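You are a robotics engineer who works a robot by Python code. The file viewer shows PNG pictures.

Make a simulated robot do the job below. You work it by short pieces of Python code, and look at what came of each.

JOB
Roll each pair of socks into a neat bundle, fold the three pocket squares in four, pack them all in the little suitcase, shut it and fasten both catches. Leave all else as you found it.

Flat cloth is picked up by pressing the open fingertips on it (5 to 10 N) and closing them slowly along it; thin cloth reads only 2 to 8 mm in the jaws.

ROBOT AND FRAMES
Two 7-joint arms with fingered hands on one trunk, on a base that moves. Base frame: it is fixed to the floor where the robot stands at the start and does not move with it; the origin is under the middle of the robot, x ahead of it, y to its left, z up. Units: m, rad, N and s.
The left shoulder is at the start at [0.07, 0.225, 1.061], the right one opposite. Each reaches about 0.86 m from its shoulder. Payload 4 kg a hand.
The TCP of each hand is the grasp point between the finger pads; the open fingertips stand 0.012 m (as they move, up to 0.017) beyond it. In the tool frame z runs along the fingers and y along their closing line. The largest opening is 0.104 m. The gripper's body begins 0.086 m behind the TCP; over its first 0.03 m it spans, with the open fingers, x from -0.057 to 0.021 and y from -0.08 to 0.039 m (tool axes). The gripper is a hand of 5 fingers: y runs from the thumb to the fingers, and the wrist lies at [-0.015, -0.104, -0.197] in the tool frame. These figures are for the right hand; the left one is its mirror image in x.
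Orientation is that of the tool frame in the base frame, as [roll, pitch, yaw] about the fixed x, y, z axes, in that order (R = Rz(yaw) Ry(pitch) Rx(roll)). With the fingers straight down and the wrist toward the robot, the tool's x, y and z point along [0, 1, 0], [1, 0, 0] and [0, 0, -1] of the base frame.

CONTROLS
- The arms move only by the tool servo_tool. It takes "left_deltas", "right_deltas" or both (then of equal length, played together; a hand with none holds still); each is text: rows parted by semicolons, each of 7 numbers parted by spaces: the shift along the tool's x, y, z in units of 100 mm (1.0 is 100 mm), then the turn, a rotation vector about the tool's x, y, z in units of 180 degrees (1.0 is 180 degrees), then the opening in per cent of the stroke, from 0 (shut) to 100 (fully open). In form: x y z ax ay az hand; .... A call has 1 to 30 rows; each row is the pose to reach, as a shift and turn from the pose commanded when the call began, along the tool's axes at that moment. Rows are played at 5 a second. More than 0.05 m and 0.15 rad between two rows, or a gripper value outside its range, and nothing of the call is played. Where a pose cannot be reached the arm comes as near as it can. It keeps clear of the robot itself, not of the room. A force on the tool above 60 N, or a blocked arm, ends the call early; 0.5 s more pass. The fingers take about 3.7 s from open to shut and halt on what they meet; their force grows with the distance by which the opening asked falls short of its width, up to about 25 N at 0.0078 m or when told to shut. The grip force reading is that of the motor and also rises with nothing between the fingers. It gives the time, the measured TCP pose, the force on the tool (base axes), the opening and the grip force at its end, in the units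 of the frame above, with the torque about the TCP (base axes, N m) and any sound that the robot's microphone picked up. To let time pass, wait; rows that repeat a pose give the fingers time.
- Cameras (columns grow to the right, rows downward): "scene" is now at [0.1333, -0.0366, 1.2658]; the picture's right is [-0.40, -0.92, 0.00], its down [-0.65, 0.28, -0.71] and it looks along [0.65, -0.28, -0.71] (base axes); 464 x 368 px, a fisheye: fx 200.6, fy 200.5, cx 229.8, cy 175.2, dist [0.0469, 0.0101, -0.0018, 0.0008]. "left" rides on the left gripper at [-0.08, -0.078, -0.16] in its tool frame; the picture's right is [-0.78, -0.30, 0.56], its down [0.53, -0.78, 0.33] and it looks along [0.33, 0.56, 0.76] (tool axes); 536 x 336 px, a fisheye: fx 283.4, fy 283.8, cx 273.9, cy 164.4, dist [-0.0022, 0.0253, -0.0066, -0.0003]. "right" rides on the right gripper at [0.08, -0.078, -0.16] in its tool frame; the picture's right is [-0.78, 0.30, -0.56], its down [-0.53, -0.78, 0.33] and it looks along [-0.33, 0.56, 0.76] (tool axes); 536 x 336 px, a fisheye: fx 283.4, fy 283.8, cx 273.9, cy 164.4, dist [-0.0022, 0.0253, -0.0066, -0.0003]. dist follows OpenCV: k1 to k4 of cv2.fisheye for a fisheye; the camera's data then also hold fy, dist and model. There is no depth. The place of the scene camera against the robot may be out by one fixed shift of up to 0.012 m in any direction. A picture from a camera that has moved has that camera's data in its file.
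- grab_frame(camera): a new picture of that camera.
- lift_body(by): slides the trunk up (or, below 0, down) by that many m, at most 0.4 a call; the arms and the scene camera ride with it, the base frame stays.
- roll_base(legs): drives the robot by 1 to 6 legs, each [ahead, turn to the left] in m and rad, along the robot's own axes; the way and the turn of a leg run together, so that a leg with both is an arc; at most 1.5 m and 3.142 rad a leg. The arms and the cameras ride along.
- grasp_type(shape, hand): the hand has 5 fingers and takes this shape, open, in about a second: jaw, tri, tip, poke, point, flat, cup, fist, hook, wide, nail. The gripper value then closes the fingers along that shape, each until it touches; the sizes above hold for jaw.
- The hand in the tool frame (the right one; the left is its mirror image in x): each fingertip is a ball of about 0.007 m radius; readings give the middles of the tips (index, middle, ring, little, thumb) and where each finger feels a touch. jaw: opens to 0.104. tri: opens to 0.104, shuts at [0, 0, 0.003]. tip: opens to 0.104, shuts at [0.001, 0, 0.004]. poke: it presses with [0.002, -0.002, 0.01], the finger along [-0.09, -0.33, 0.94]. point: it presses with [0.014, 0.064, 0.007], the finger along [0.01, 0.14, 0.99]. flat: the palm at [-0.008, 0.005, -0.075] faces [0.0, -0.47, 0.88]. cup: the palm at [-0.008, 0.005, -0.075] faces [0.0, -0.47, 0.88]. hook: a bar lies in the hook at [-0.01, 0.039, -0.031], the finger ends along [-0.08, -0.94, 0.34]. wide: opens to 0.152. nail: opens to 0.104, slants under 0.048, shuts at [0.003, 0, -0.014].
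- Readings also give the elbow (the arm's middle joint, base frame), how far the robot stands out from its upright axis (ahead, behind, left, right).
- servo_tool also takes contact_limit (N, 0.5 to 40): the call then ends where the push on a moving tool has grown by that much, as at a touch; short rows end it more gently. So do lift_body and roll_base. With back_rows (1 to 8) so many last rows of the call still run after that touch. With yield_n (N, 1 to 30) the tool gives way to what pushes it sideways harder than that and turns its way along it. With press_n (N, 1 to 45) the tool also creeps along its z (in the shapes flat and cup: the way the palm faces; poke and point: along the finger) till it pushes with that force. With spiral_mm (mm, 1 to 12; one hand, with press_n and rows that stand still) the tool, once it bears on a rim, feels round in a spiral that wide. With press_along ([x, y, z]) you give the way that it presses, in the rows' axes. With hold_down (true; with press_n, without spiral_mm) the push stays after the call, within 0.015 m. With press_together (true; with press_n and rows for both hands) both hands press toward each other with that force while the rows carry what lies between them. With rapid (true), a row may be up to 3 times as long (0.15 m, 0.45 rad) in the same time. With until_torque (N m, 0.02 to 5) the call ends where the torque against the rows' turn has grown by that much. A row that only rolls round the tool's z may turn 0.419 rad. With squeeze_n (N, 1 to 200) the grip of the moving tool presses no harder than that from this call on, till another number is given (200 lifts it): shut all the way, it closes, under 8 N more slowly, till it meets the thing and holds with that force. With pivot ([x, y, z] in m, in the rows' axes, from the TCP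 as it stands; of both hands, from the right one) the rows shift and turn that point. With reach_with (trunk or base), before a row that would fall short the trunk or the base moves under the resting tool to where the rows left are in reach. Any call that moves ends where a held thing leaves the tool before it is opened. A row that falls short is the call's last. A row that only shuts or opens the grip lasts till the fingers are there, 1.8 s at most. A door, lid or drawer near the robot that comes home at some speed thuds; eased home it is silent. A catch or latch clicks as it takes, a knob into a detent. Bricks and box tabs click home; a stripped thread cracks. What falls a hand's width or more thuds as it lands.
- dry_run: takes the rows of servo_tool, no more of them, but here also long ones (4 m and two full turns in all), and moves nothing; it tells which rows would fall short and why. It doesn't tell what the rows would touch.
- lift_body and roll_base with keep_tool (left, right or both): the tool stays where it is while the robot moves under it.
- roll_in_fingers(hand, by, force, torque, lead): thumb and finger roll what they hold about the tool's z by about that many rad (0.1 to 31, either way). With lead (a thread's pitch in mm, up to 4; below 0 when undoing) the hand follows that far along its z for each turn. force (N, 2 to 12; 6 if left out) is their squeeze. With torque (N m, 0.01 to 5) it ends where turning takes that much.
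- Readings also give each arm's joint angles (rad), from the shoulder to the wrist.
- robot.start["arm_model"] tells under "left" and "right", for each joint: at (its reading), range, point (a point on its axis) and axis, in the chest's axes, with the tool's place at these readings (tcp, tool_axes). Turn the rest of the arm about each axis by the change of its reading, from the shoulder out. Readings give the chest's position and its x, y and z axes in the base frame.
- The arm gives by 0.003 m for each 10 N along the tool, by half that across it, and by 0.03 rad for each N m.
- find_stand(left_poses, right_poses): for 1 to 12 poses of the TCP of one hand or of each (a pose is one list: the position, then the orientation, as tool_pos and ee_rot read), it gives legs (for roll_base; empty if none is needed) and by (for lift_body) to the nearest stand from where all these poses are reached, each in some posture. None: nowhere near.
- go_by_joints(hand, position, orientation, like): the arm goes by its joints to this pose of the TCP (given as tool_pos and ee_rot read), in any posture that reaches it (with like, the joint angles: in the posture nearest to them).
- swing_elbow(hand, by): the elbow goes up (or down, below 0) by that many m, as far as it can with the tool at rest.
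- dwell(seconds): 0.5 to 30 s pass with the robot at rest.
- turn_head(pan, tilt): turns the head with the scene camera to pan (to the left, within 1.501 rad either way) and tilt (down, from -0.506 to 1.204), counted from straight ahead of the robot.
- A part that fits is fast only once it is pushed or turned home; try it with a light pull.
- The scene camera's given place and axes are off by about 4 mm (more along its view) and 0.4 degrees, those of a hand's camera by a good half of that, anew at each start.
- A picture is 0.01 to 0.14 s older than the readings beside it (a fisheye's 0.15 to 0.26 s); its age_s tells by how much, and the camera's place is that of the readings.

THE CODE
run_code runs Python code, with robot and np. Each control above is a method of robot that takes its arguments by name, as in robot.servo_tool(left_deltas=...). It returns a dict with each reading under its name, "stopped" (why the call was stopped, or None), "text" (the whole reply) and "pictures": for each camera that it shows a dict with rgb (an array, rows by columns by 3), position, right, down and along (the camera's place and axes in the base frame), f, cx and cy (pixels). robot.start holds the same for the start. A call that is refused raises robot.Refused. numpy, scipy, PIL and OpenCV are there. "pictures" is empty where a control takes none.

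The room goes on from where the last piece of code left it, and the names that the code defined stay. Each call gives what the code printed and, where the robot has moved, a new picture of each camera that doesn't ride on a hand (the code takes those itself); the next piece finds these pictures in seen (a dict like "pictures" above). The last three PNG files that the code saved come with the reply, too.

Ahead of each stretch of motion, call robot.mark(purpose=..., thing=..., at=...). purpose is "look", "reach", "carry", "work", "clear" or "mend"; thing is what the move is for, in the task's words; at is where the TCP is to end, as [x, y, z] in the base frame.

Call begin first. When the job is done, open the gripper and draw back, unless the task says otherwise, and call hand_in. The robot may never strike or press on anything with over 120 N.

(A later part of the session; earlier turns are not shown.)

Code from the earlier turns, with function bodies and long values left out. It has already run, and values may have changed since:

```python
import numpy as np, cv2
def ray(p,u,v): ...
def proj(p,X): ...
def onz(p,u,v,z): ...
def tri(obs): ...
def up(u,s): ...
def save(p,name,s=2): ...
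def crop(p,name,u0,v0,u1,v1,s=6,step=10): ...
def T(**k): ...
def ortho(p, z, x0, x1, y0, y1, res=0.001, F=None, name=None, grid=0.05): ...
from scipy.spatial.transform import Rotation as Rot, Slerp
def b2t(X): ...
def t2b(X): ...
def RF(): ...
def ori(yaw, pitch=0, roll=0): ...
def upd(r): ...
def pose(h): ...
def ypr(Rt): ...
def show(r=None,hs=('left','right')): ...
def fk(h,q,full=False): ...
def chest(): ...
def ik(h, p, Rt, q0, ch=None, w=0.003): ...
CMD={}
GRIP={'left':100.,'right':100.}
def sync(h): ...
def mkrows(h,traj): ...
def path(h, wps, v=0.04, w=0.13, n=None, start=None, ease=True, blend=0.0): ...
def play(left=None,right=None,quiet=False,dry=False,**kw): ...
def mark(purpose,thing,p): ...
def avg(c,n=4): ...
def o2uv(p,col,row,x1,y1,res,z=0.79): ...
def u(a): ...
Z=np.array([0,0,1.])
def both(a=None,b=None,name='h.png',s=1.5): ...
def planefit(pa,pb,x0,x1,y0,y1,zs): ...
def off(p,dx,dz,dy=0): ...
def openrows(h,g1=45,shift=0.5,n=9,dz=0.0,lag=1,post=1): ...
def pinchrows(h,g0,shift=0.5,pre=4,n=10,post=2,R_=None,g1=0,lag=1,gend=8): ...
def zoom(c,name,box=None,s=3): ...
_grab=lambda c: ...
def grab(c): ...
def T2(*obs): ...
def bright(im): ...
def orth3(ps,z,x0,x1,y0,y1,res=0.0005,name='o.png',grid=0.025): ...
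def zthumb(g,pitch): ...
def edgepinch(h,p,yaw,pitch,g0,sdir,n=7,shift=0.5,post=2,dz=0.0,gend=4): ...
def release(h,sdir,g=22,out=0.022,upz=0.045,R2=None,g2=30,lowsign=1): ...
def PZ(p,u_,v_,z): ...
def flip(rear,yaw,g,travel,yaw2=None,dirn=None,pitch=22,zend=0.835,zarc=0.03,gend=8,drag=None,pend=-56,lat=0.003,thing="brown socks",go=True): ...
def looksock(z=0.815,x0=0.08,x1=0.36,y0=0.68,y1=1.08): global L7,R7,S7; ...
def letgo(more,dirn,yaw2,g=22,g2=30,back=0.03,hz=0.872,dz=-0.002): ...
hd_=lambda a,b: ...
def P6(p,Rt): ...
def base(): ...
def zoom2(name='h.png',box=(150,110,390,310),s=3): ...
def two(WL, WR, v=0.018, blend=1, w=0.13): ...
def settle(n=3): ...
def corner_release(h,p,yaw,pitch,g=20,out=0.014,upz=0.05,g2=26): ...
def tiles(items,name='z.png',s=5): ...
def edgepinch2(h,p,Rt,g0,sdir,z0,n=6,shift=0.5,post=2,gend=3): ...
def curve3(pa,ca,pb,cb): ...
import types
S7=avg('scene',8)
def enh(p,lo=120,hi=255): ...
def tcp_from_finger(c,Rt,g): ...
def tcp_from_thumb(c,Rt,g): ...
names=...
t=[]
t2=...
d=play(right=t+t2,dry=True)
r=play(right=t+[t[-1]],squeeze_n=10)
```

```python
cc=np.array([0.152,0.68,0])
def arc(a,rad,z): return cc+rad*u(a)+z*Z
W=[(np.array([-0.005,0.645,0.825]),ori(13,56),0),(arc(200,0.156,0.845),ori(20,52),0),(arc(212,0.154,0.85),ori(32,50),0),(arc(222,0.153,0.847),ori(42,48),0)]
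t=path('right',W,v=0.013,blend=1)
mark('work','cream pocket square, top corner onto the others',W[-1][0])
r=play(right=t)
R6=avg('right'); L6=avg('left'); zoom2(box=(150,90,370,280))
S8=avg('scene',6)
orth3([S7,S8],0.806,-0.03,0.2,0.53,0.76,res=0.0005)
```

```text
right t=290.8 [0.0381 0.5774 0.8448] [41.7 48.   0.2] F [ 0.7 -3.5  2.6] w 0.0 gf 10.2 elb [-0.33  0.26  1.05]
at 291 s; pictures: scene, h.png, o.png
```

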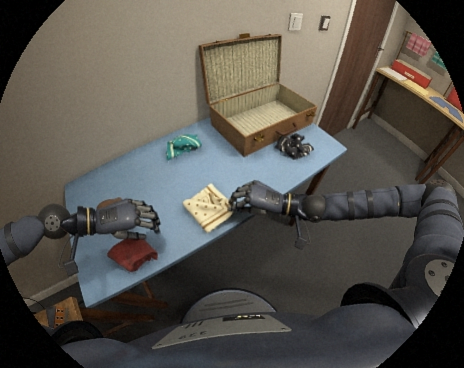

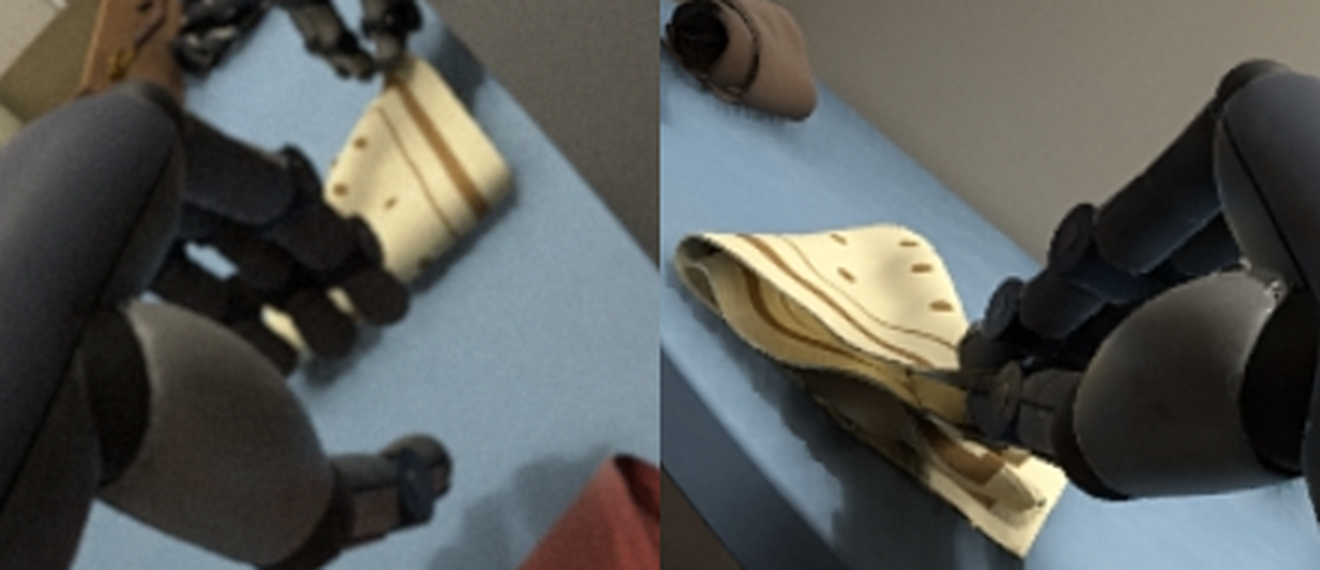

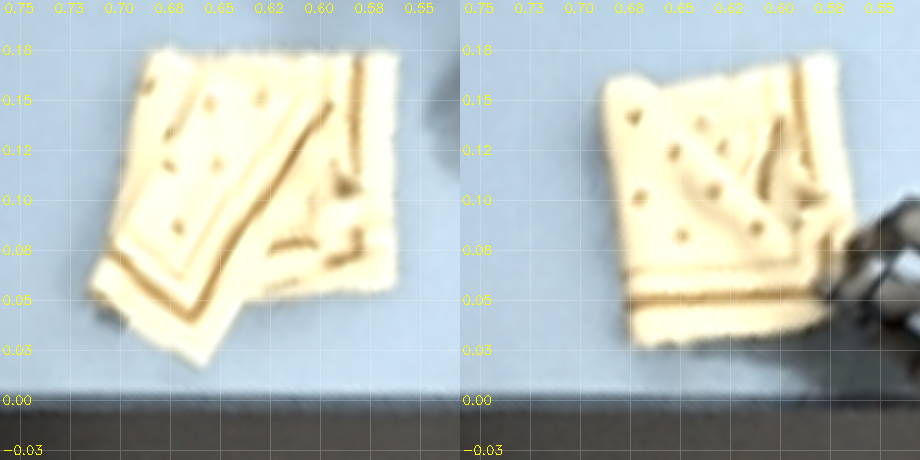

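```python
PZ(R6,270.7,275,0.801); PZ(R6,155,175,0.81)
crop(enh(S8,100),'c.png',175,175,245,240,s=14,step=5)
crop(R6,'a.png',145,150,300,285,s=6,step=10)
```

```text
[0.0686 0.5543 0.801 ]
[0.0224 0.6672 0.81  ]
at 291 s; pictures: c.png, a.png
```

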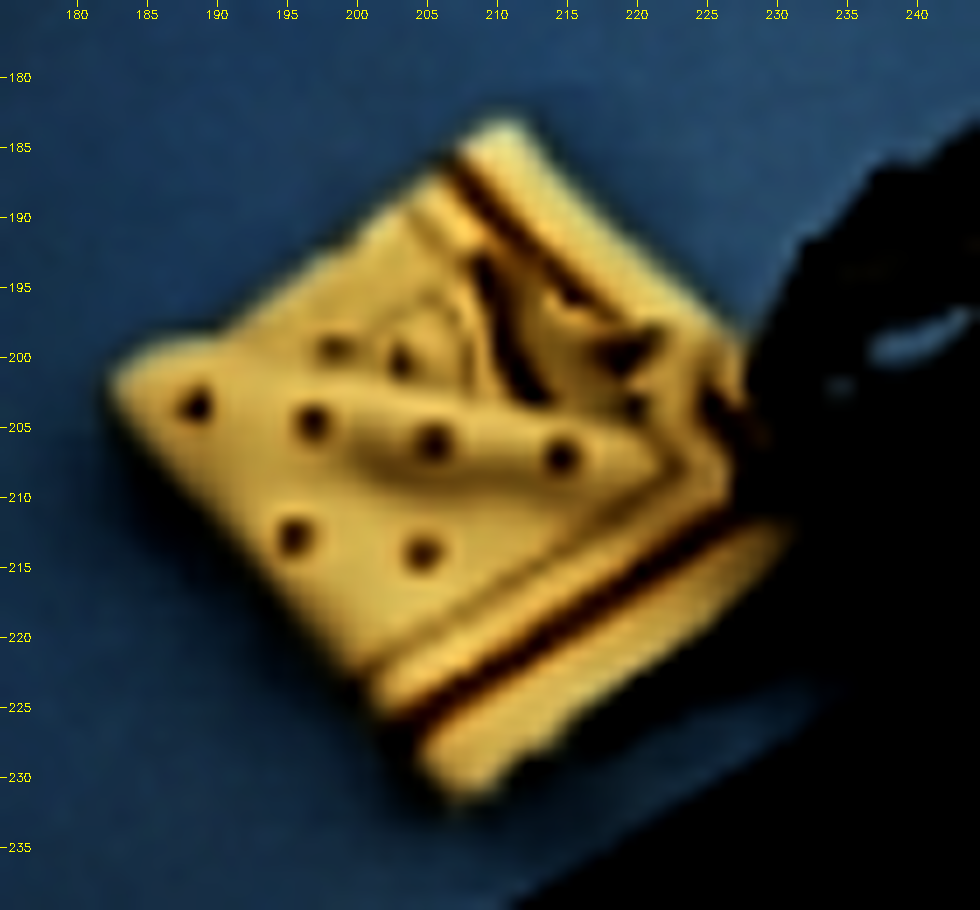

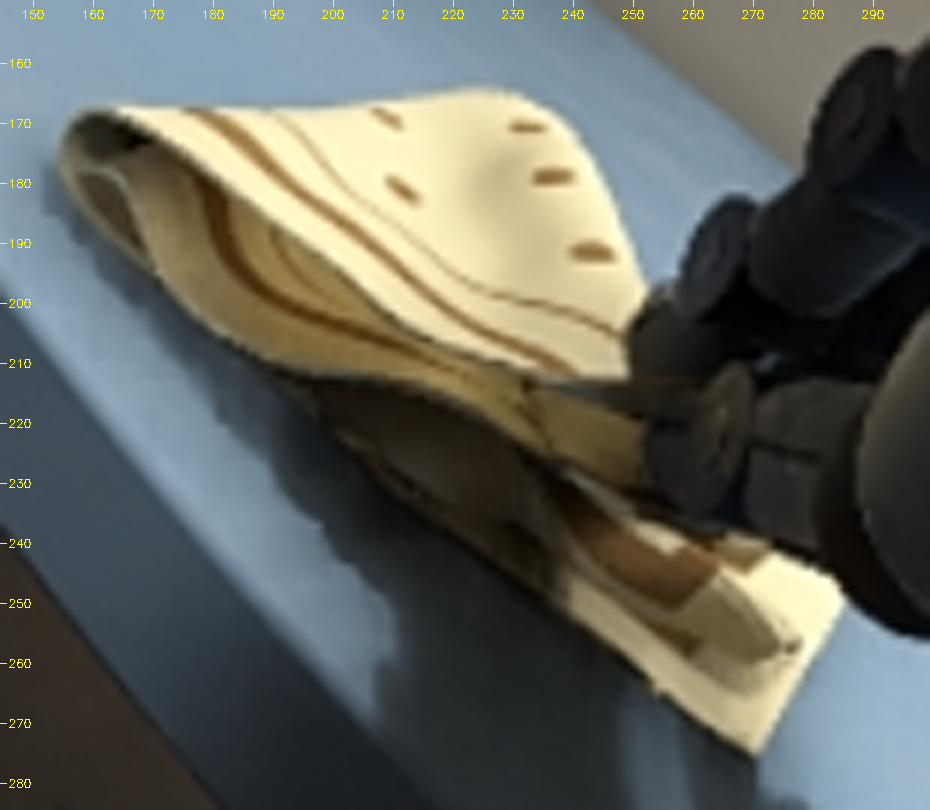

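```python
pe=np.array([0.067,0.570,0.829]); Re=ori(52,46)
t=path('right',[(np.array([0.056,0.571,0.843]),ori(48,47),0),(pe,Re,0)],v=0.011,blend=0.7)
mark('work','cream pocket square, top corner onto the others',pe)
r=play(right=t)
t=corner_release('right',pe,52,46,g=18,out=0.03,upz=0.05,g2=26)
t=t[:4]+[(t[3][0]-u(52)*0.008,Re,18),(t[3][0]-u(52)*0.018+0.001*Z,Re,18),(t[3][0]-u(52)*0.028+0.006*Z,Re,20)]
t+=path('right',[(np.array([0.05,0.535,0.865]),ori(50,36),26),(np.array([0.085,0.54,0.885]),ori(45,22),26)],start=t[-1],v=0.025,blend=1)
mark('clear','cream pocket square',t[-1][0])
r=play(right=t)
R6=avg('right'); L6=avg('left'); zoom2(box=(130,90,370,280))
S8=avg('scene',6)
orth3([S8,R6],0.81,-0.03,0.2,0.5,0.73,res=0.0005)
```

```text
right t=292.0 [0.0668 0.569  0.8263] [51.4 46.1  0.5] F [ 0.7 -2.8  3.4] w 0.0 gf 9.8 elb [-0.26  0.26  1.08]
right t=294.9 [0.0845 0.5392 0.882 ] [44.6 22.1  0.4] F [-0.3 -1.4  0.3] w 0.0255 gf 0.0 elb [-0.24  0.27  1.21]
at 295 s; pictures: scene, h.png, o.png
```

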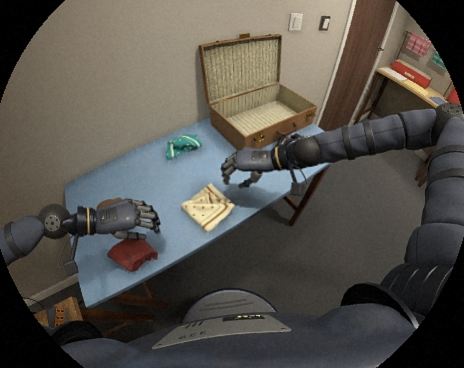

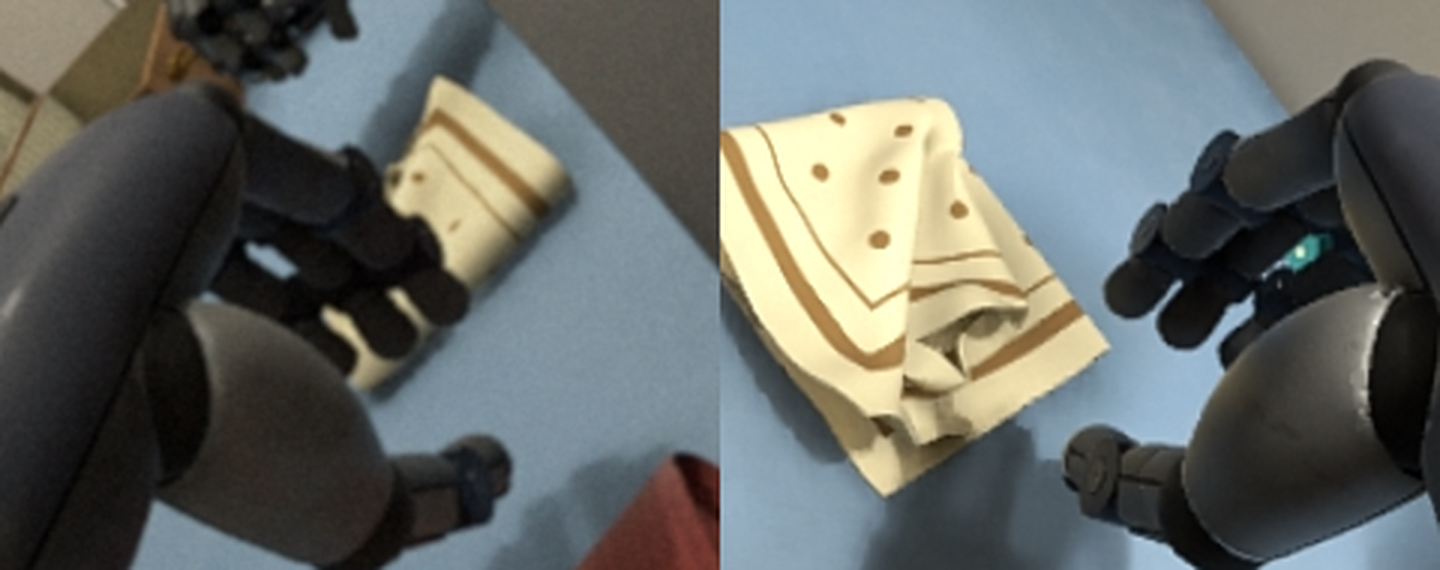

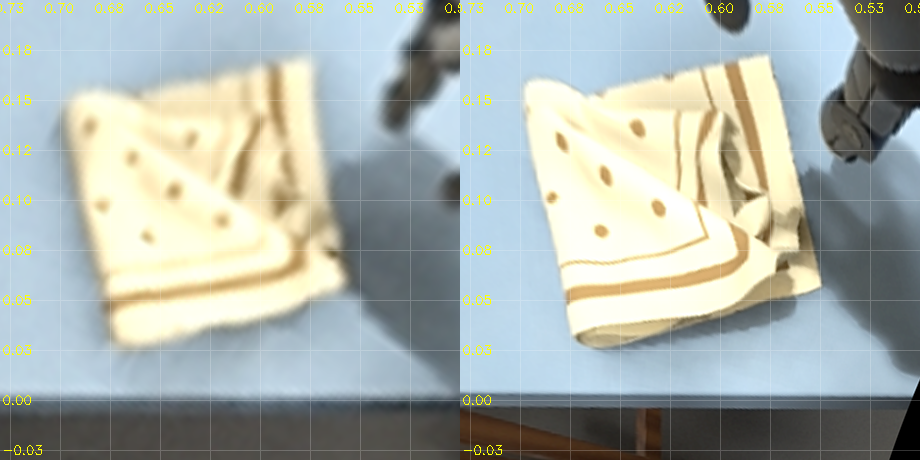

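```python
R6=avg('right',6)
crop(enh(R6,90),'a.png',120,110,275,265,s=7,step=10)
crop(enh(S8,100),'c.png',175,175,245,240,s=14,step=5)
```

```text
at 295 s; pictures: a.png, c.png
```

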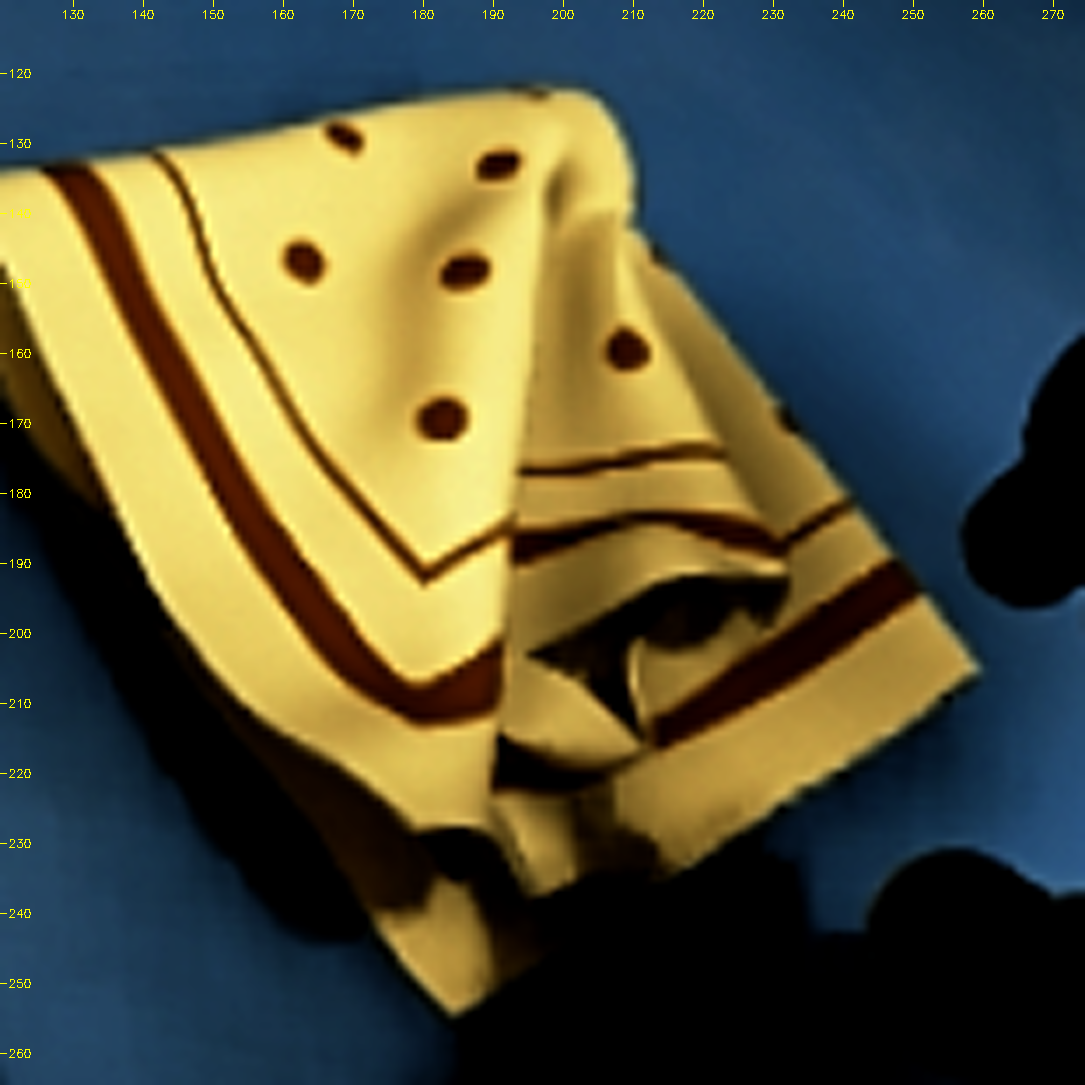

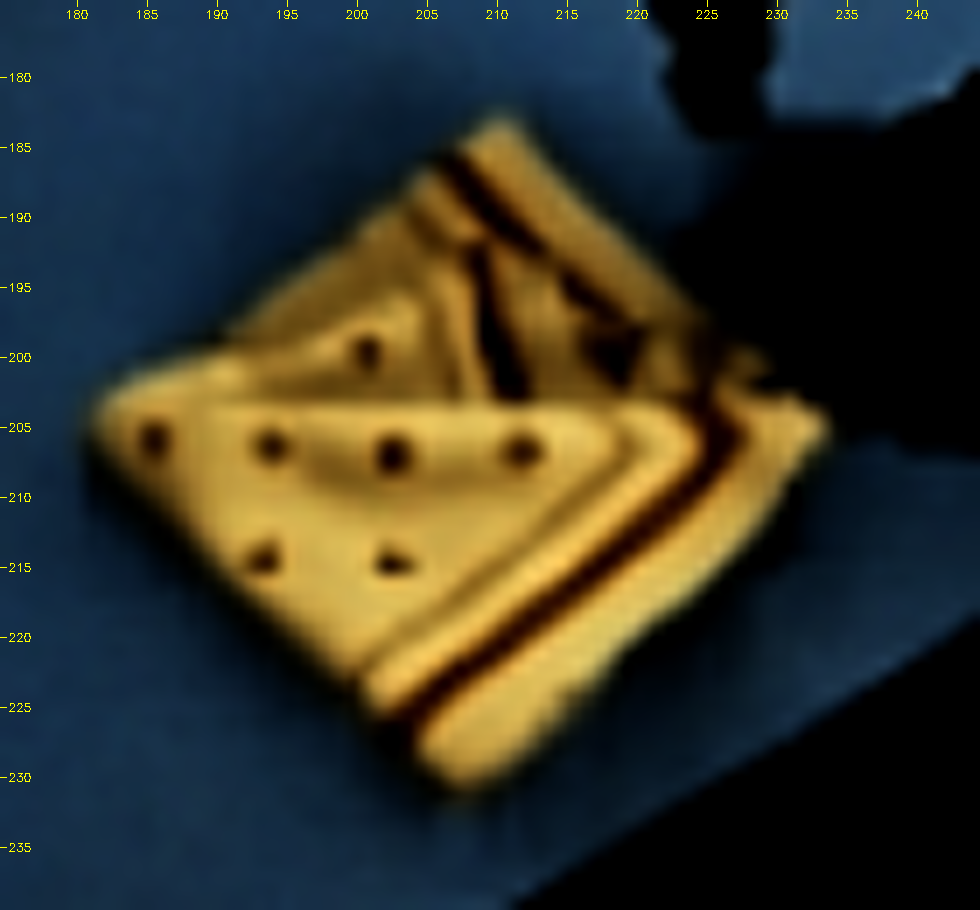

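```python
for a,b in [((209.3,159.7),(200.8,199.7)),((231,187.5),(208.5,192.3)),((222,174.5),(205,195)),((182.7,169.5),(211.7,206.8)),((186,148.3),(202.5,207)),((191,133),(194,206.3)),((259.5,205),(210.3,183)),((184.5,254.5),(233.3,205)),((180.2,192.5),(219.8,206)),((180,210),(226,206)),((211,216),(220,198.5))]:
    T2((R6,*a),(S8,*b))
PZ(R6,232,191,0.812);PZ(R6,218,192,0.82);PZ(R6,208,141,0.818)
```

```text
[0.1271 0.6356 0.8175] [0.0009 0.0009]
[0.1391 0.601  0.8147] [0.001 0.001]
[0.1345 0.6162 0.8172] [0.0005 0.0005]
[0.0841 0.622  0.8231] [0.0007 0.0007]
[0.0979 0.6454 0.8246] [0.0008 0.0008]
[0.1136 0.6657 0.8248] [0.0006 0.0006]
[0.1697 0.5763 0.811 ] [0.001 0.001]
[0.0685 0.5548 0.7914] [0.001 0.001]
[0.0735 0.6003 0.8206] [0.0001 0.0001]
[0.0646 0.5844 0.8201] [0.001 0.001]
[0.106  0.5798 0.8037] [0.0014 0.0014]
[0.1421 0.5981 0.812 ]
[0.1153 0.5954 0.82  ]
[0.1398 0.6609 0.818 ]
at 295 s; pictures: none, as the robot has not moved
```

```python
Ra=ori(90,42)
pa=tcp_from_thumb((0.122,0.574,0.8175),Ra,28); pb=tcp_from_thumb((0.122,0.608,0.8155),Ra,28)
t=path('right',[(pa+[-0.004,-0.012,0.022],ori(84,40),28),(pa,Ra,28)],v=0.02,blend=1)
t2=path('right',[(pb,Ra,28),(pb+[0.03,-0.03,0.0],ori(100,42),0)],start=t[-1])
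d=play(right=t+t2,dry=True); print(d['text'][:100])
if 'every row is in reach' in d['text']:
    mark('mend','cream pocket square, lagging crease end',pb)
    r=play(right=t)
    R7_=avg('right',4); crop(R7_,'a.png',170,130,340,280,s=6,step=10)
```

```text
every row is in reach
right fingertips at the last pose, as now bent (base frame): [[0.645, 0.35, 0.841], [0.662, 0.348, 0.841], [0.679, 0.343, 0.844], [0.692, 0.333, 0.855], [0.645, 0.318, 0.813]]
every row is in reach
right fingertips at the last pose, as now bent (base frame): [[0.645, 0.35, 0.
right t=297.2 [0.1217 0.5881 0.8323] [89.9 42.1  0.1] F [ 0.8 -1.3  1.7] w 0.0279 gf 0.1 elb [-0.12  0.34  1.09]
at 297 s; pictures: scene, a.png
```

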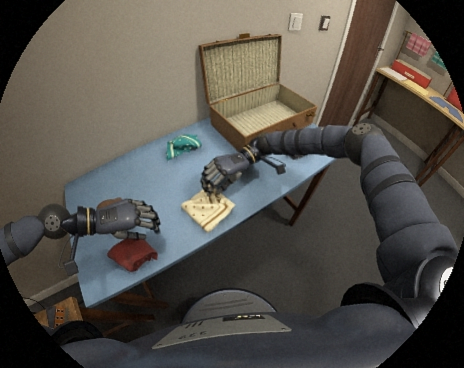

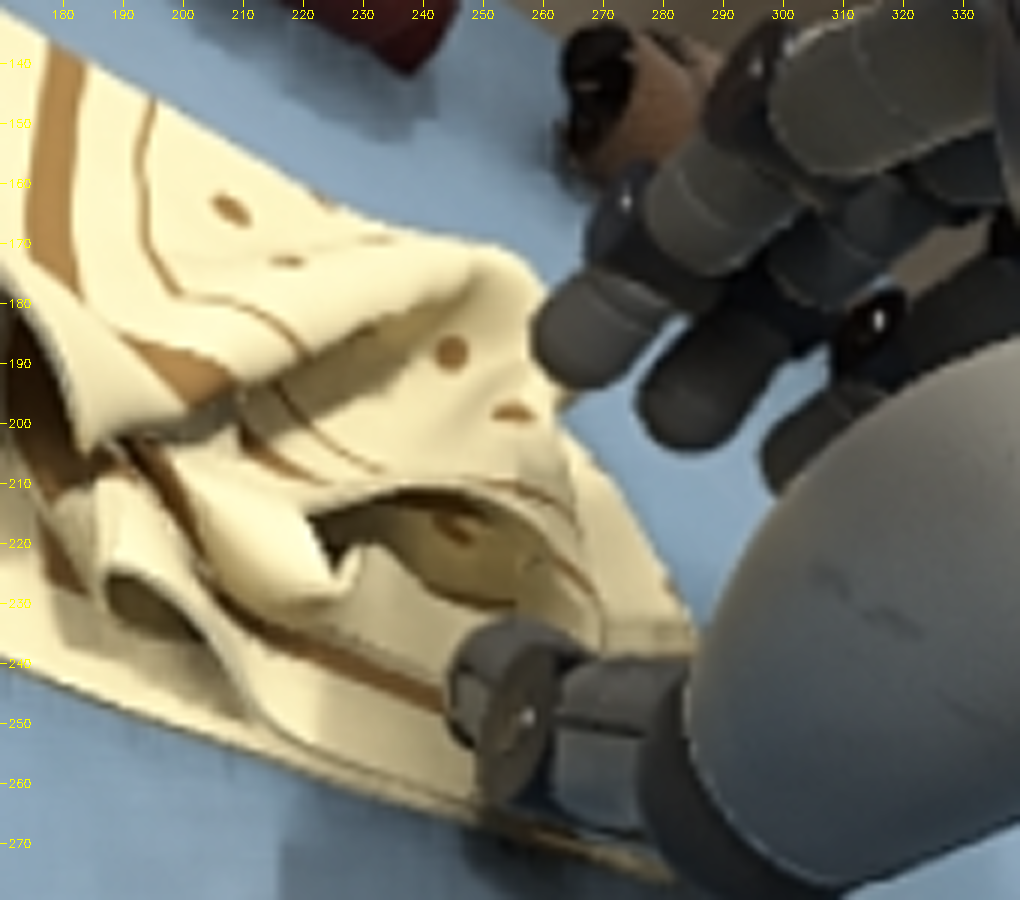

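```python
ap=T2((R7_,243,210.5),(R6,217,192.3)); T2((R7_,228,229),(R6,211,216)); T2((R7_,255,198.3),(R6,209.3,159.7)); T2((R7_,269,230),(R6,231,187.5))
```

```text
[0.1078 0.5924 0.8249] [0.0009 0.0009]
[0.1001 0.5759 0.8141] [0.001 0.001]
[0.1242 0.6326 0.8217] [0.0001 0.0001]
[0.1361 0.5989 0.8184] [0.0002 0.0002]
at 297 s; pictures: none, as the robot has not moved
```

```python
cb=np.array([0.120,0.604,0.8165])
t=path('right',[(tcp_from_thumb(cb,Ra,28),Ra,28)],v=0.01)
for g in (23,18,13,8,3,0,0,0):
    t.append((tcp_from_thumb(cb+[0,0,0.001],Ra,min(28,g+4) if g>0 else 3),Ra,g))
r=play(right=t,squeeze_n=10)
pg=CMD['right'][0].copy()
pe=pg+np.array([0.031,-0.028,0.0]); Re=ori(100,42)
mark('work','cream pocket square, crease end onto the lower one',pe)
t=path('right',[(pg+[0.012,-0.012,0.009],ori(94,42),0),(pe+[0,0,0.003],Re,0)],v=0.009,blend=0.7)
r=play(right=t)
R7_=avg('right',4); crop(R7_,'a.png',120,110,340,290,s=5,step=10)
S8=avg('scene',6)
orth3([S8],0.81,-0.03,0.2,0.5,0.73,res=0.0005)
```

```text
right t=300.9 [0.1199 0.6078 0.824 ] [89.7 42.1  0.1] F [ 0.2 -0.5  1.7] w 0.0 gf 10.0 elb [-0.11  0.34  1.08]
STOPPED: stopped in row 5 (right hand): the arm was blocked; the commanded pose is now the measured one
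right t=302.3 [0.1344 0.5938 0.8318] [94.9 41.9 -0.3] F [-0.1 -1.6  0.9] w 0.0 gf 10.1 elb [-0.09  0.36  1.08]
at 302 s; pictures: scene, a.png, o.png
```

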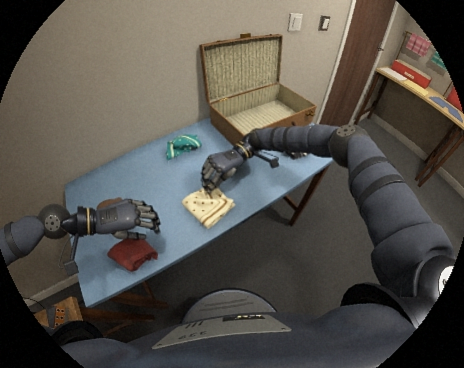

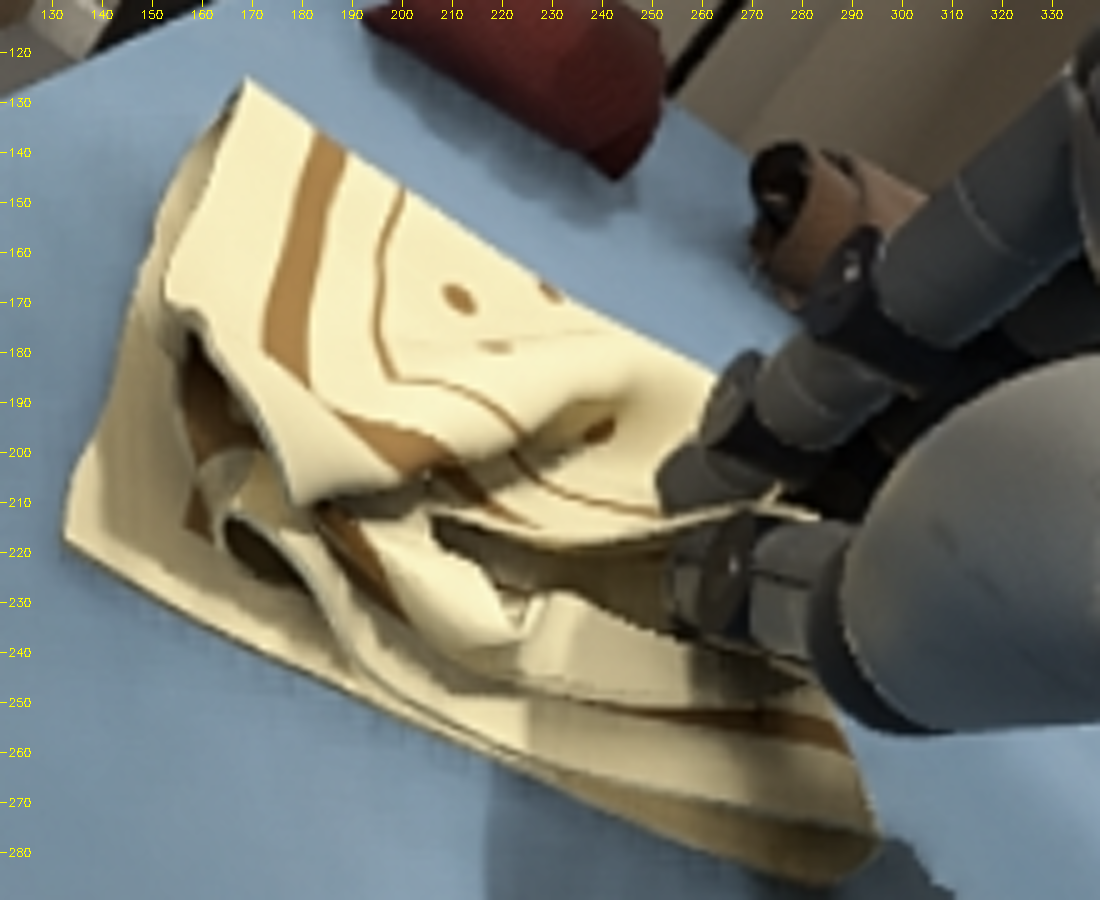

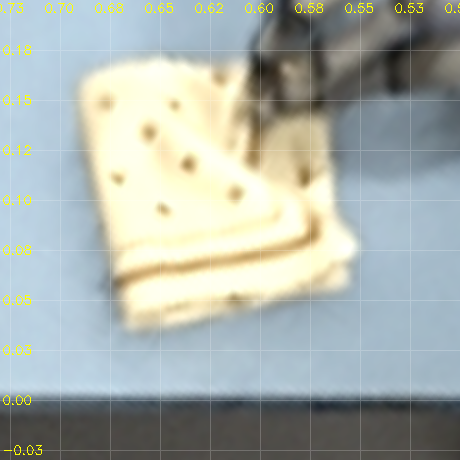

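```python
tiles([(S7,(190,25,330,175)),(S8,(190,25,330,175))],s=5)
print(r['text'][:200]); print([l for l in r['text'].split('\n') if 'right' in l or 'sound' in l])
p_,R_=pose('right'); print('wrist',p_+R_.apply([-0.015,-0.104,-0.197]))
for uv in [(245.5,139),(316.5,108.5),(210,105)]: PZ(S7,*uv,0.90)
PZ(S7,245.5,155,0.80)
L6=avg('left'); crop(L6,'a.png',20,60,260,200,s=5,step=20)
```

```text
clock: 302.3
left_tool_pos: [0.6493, 0.5592, 0.8853]
left_ee_rot: [2.794, -0.005, -0.531]
left_contact_force: [-0.1, -0.9, 0.9]
left_moment: [0.11, 0.0, 0.03]
left_grip_width: 0.0264
left_grip_force: 
['right_tool_pos: [0.6324, 0.3401, 0.8318]', 'right_ee_rot: [2.41, 0.004, 2.869]', 'right_contact_force: [-0.7, -1.5, 0.9]', 'right_moment: [-0.02, -0.05, 0.03]', 'right_grip_width: 0.0', 'right_grip_force: 10.1', 'right_shape: jaw', 'right_fingertips: [[0.0045, 0.004, 0.0037], [-0.0121, 0.0029, 0.0036], [-0.0268, 0.0002, 0.0001], [-0.0422, 0.0025, -0.0118], [-0.0026, -0.0072, 0.0043]]', 'right_joint angles: [1.407, 0.316, -2.129, 0.955, 0.124, 1.4, 1.0]', 'right_elbow: [0.338, 0.203, 1.076]', "right joints allow a turn about the tool's z of: [4.887, -6.283]", 'the right wrist leant on something, up to 33 N', 'stopped in row 5 (right hand): the arm was blocked; the commanded pose is now the measured one']
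wrist [0.16621262 0.38675653 0.90897154]
[0.1992 0.4159 0.9   ]
[0.1952 0.0296 0.9   ]
[0.4513 0.4058 0.9   ]
[0.2143 0.3973 0.8   ]
at 302 s; pictures: z.png, a.png
```

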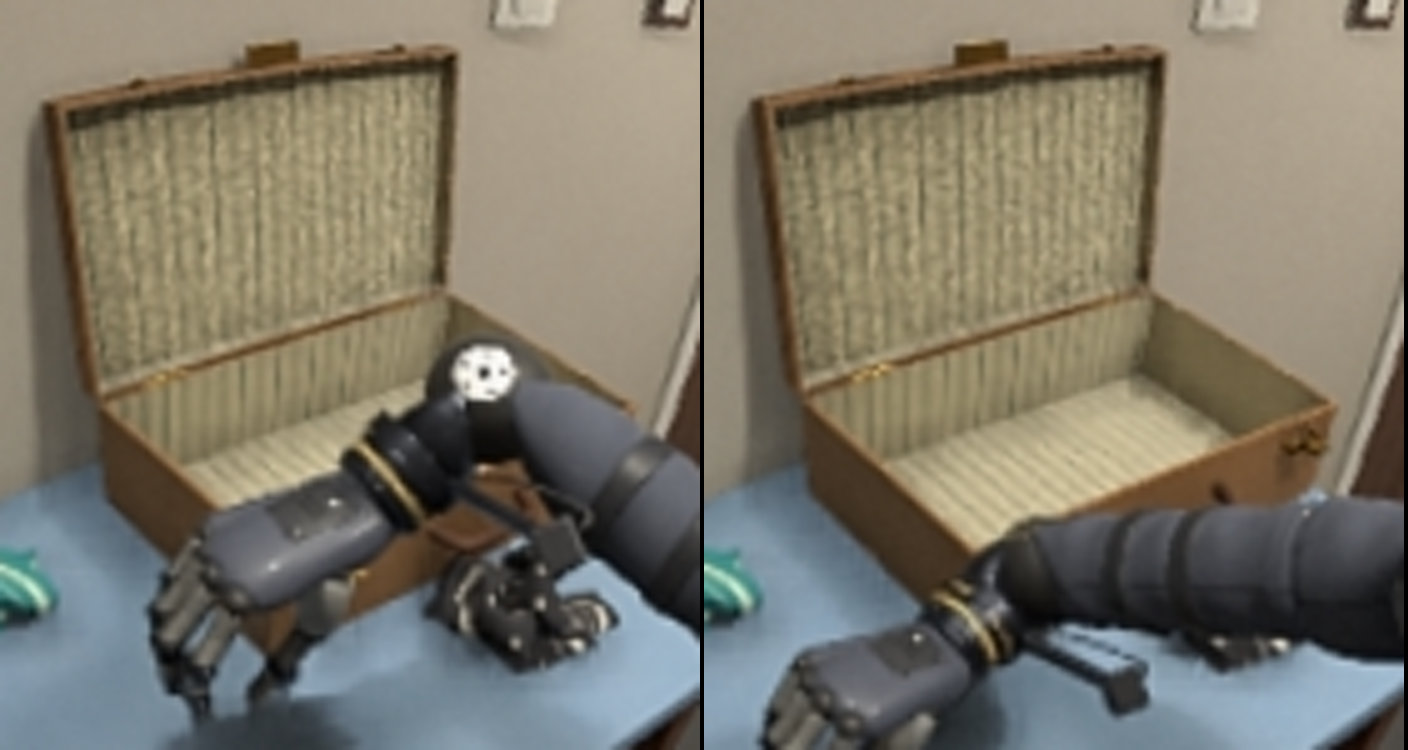

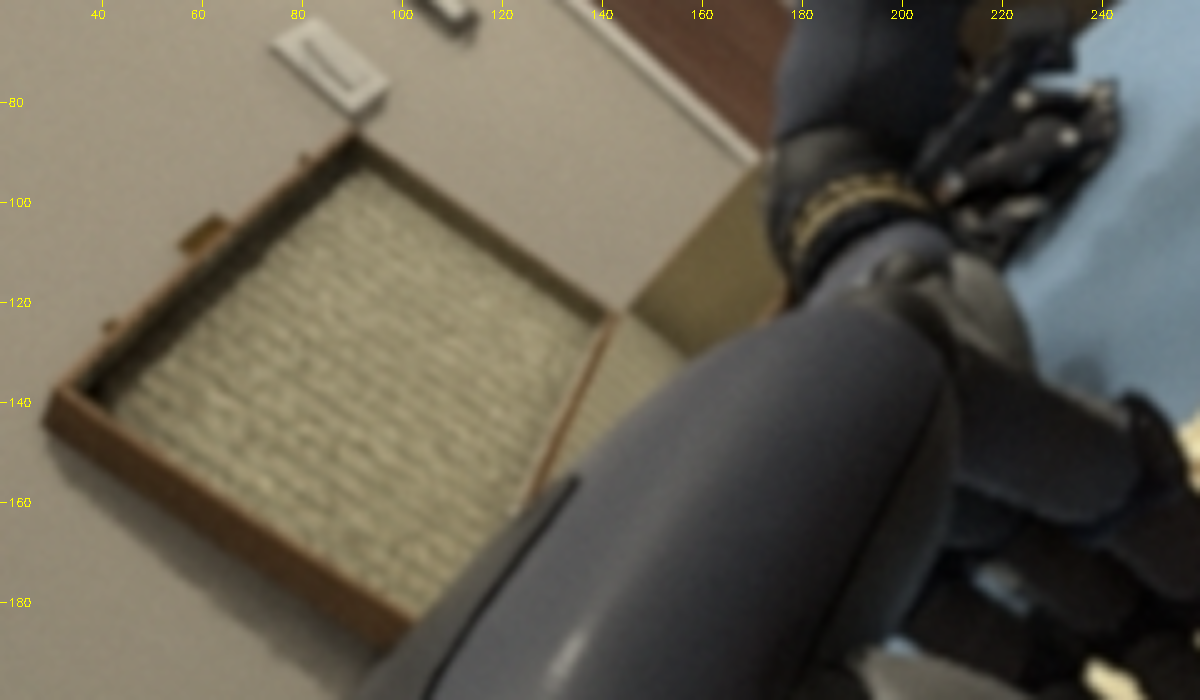

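```python
BOX={'case':((0.198,0.0,0.79),(0.46,0.415,0.902)),'lid':((0.43,0.0,0.9),(0.53,0.415,1.14)),'catch':((0.165,0.04,0.83),(0.2,0.37,0.89)),'table':((0.006,-0.015,0.76),(0.506,1.085,0.80)),'wall':((0.525,-2,0),(1,3,3))}
def bdist(c,b):
    lo,hi=np.array(b[0]),np.array(b[1]); return np.linalg.norm(np.maximum(0,np.maximum(lo-c,c-hi)))
def spheres(h,p,Rt):
    s=1 if h=='right' else -1
    L=[('wrist',(-0.015,-0.104,-0.197),0.047),('flange',(-0.015,-0.07,-0.15),0.042),('cam',(0.08,-0.078,-0.16),0.028),('palm',(-0.017,-0.035,-0.11),0.04),('knI',(0.008,0.02,-0.08),0.018),('knL',(-0.042,0.02,-0.08),0.018),('thb',(0.0,-0.05,-0.075),0.02)]
    return [(n,p+Rt.apply([s*c[0],c[1],c[2]]),rad) for n,c,rad in L]
def clearance(h,traj,skip=(),lim=0.03):
    out={}
    for k,(p,Rt,g) in enumerate(traj):
        for n,c,rad in spheres(h,p,Rt):
            for bn,b in BOX.items():
                if bn in skip: continue
                dd=bdist(c,b)-rad
                if dd<lim and dd<out.get((n,bn),(9,))[0]: out[(n,bn)]=(round(dd,3),k)
    print(h,'clear',out); return out
def hands_gap(tl,tr):
    best=(9,)
    for k in range(max(len(tl),len(tr))):
        a=tl[min(k,len(tl)-1)]; b=tr[min(k,len(tr)-1)]
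        for n,c,ra in spheres('left',a[0],a[1])+[('tcp',a[0],0.03)]:
            for m,e,rb in spheres('right',b[0],b[1])+[('tcp',b[0],0.03)]:
                dd=np.linalg.norm(c-e)-ra-rb
                if dd<best[0]: best=(round(dd,3),n,m,k)
    print('gap',best); return best
clearance('right',[(CMD['right'][0],CMD['right'][1],0)])
pe=np.array([0.145,0.580,0.829]); Re=ori(84,30)
t=path('right',[(np.array([0.134,0.593,0.833]),ori(88,34),0),(pe,Re,0)],v=0.007,blend=0.7)
clearance('right',t[1:])
mark('mend','cream pocket square, crease end onto the lower one',pe)
r=play(right=t)
R7_=avg('right',4); crop(R7_,'a.png',120,110,340,290,s=5,step=10)
S8=avg('scene',6)
orth3([S8,R7_],0.81,-0.03,0.2,0.5,0.73,res=0.0005)
```

```text
right clear {('wrist', 'case'): (np.float64(-0.014), 0), ('wrist', 'catch'): (np.float64(-0.022), 0), ('flange', 'case'): (np.float64(0.004), 0)}
right clear {('wrist', 'case'): (np.float64(0.019), 0), ('wrist', 'catch'): (np.float64(0.012), 0), ('flange', 'case'): (np.float64(0.021), 3)}
right t=303.5 [0.1457 0.5794 0.8295] [83.7 30.4  0.3] F [0.4 0.3 1.1] w 0.0 gf 9.8 elb [-0.11  0.34  1.12]
at 304 s; pictures: scene, a.png, o.png
```

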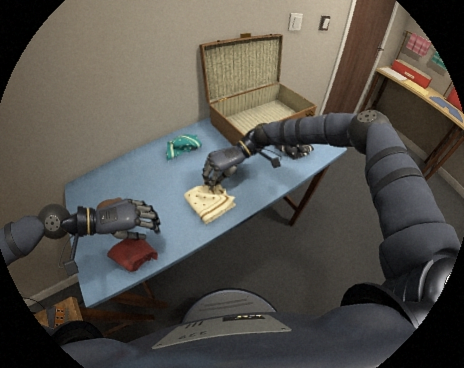

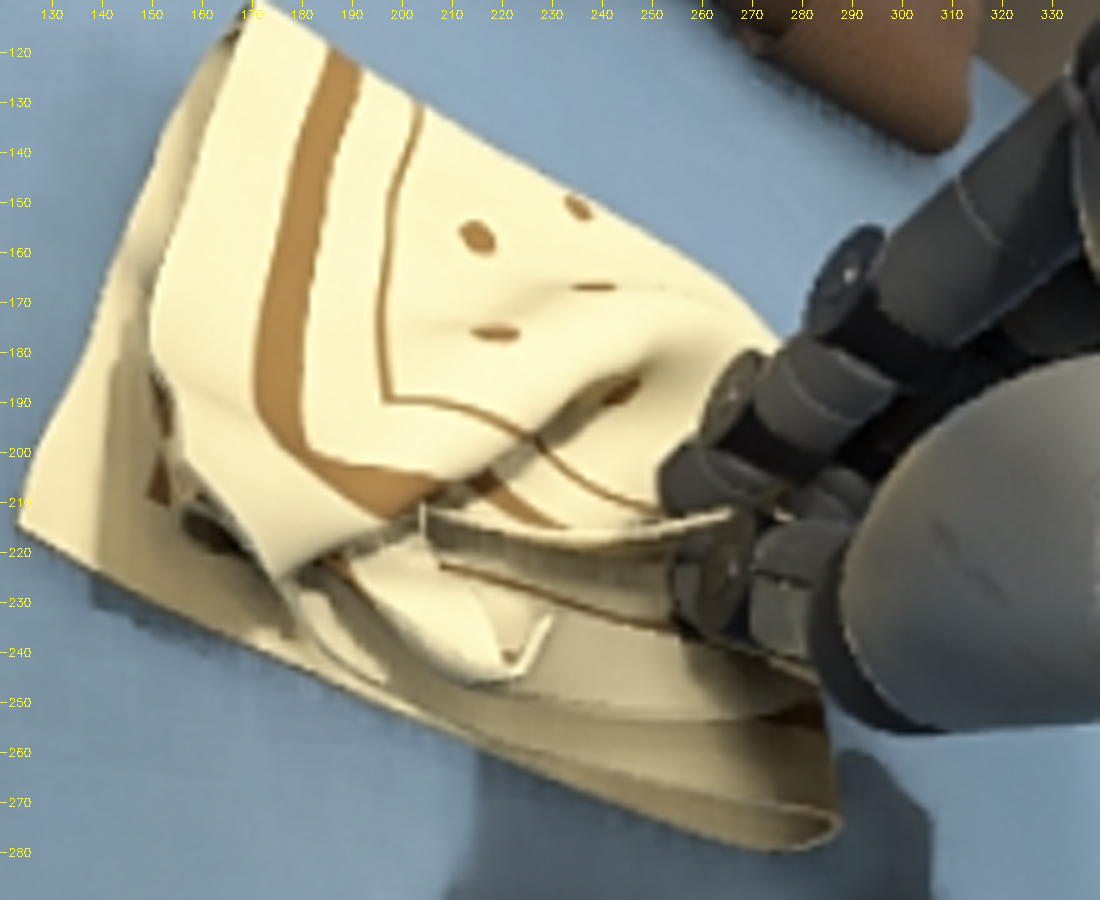

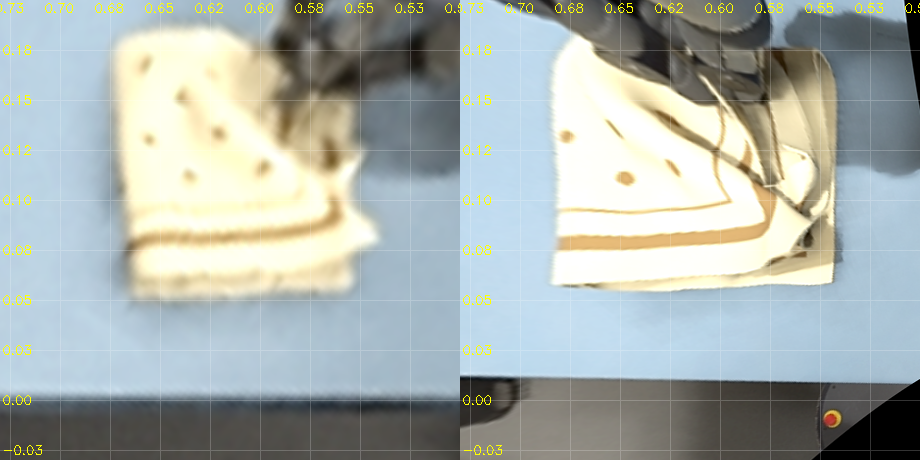

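```python
pg=CMD['right'][0].copy(); Rg=CMD['right'][1]; th=pg+Rg.apply([0,-0.008,0.003])
t=[]
for g,dy,dz in [(5,0,-0.001),(10,0,-0.002),(15,0,-0.003),(18,-0.003,-0.003),(18,-0.010,-0.003)]:
    t.append((tcp_from_thumb(th+[-0.1*abs(dy),dy,dz],ori(83,28),max(0,g-3)),ori(83,28),g))
t+=path('right',[(tcp_from_thumb(th+[-0.004,-0.024,0.0],ori(80,24),18),ori(80,24),18),(np.array([0.145,0.555,0.875]),ori(76,18),26),(np.array([0.20,0.53,0.94]),ori(66,14),30)],start=t[-1],v=0.024,blend=0.8)
clearance('right',t)
tl=path('left',[(np.array([0.11,0.735,0.872]),ori(-92,28),36)],n=8)
tl=[(CMD['left'][0],CMD['left'][1],26)]*(len(t)-len(tl))+tl
hands_gap(tl,t)
d=play(left=tl,right=t,dry=True); print(d['text'][:100])
if 'every row is in reach' in d['text']:
    mark('clear','cream pocket square',t[-1][0])
    r=play(left=tl,right=t)
    R6=avg('right'); L6=avg('left'); both(L6,R6)
    S8=avg('scene',6)
    orth3([S8,R6,L6],0.81,0.0,0.23,0.5,0.73,res=0.0005)
```

```text
right clear {('wrist', 'catch'): (np.float64(0.027), 4), ('flange', 'case'): (np.float64(0.025), 4)}
gap (np.float64(0.167), 'tcp', 'tcp', 9)
every row is in reach
left fingertips at the last pose, as now bent (base frame): [[0.645, 0.464, 0.878], [0.661, 0.458, 0.878], [0.677, 0.452, 0.883], [0.692, 0.45, 0.894], [0.665, 0.497, 0.859]]
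right fingertips at the last pose, as now bent (base frame): [[0.672, 0.263, 0.937], [0.684, 0.25, 0.936], [0.692, 0.237, 0.94], [0.703, 0.225, 0.952], [0.67, 0.25, 0.934]]
every row is in reach
left fingertips at the last pose, as now bent (base frame): [[0.645, 0.464, 0.
left t=306.6 [0.1103 0.7347 0.8723] [-92.3  28.    0.3] F [ 0.7 -1.7  1.2] w 0.0355 gf 0.0 elb [0.1  1.21 1.11]
right t=306.6 [0.2016 0.529  0.9398] [66.  14.1  0.4] F [-1.2 -0.3  0.1] w 0.0314 gf 0.2 elb [-0.13  0.34  1.22]
at 307 s; pictures: scene, h.png, o.png
```

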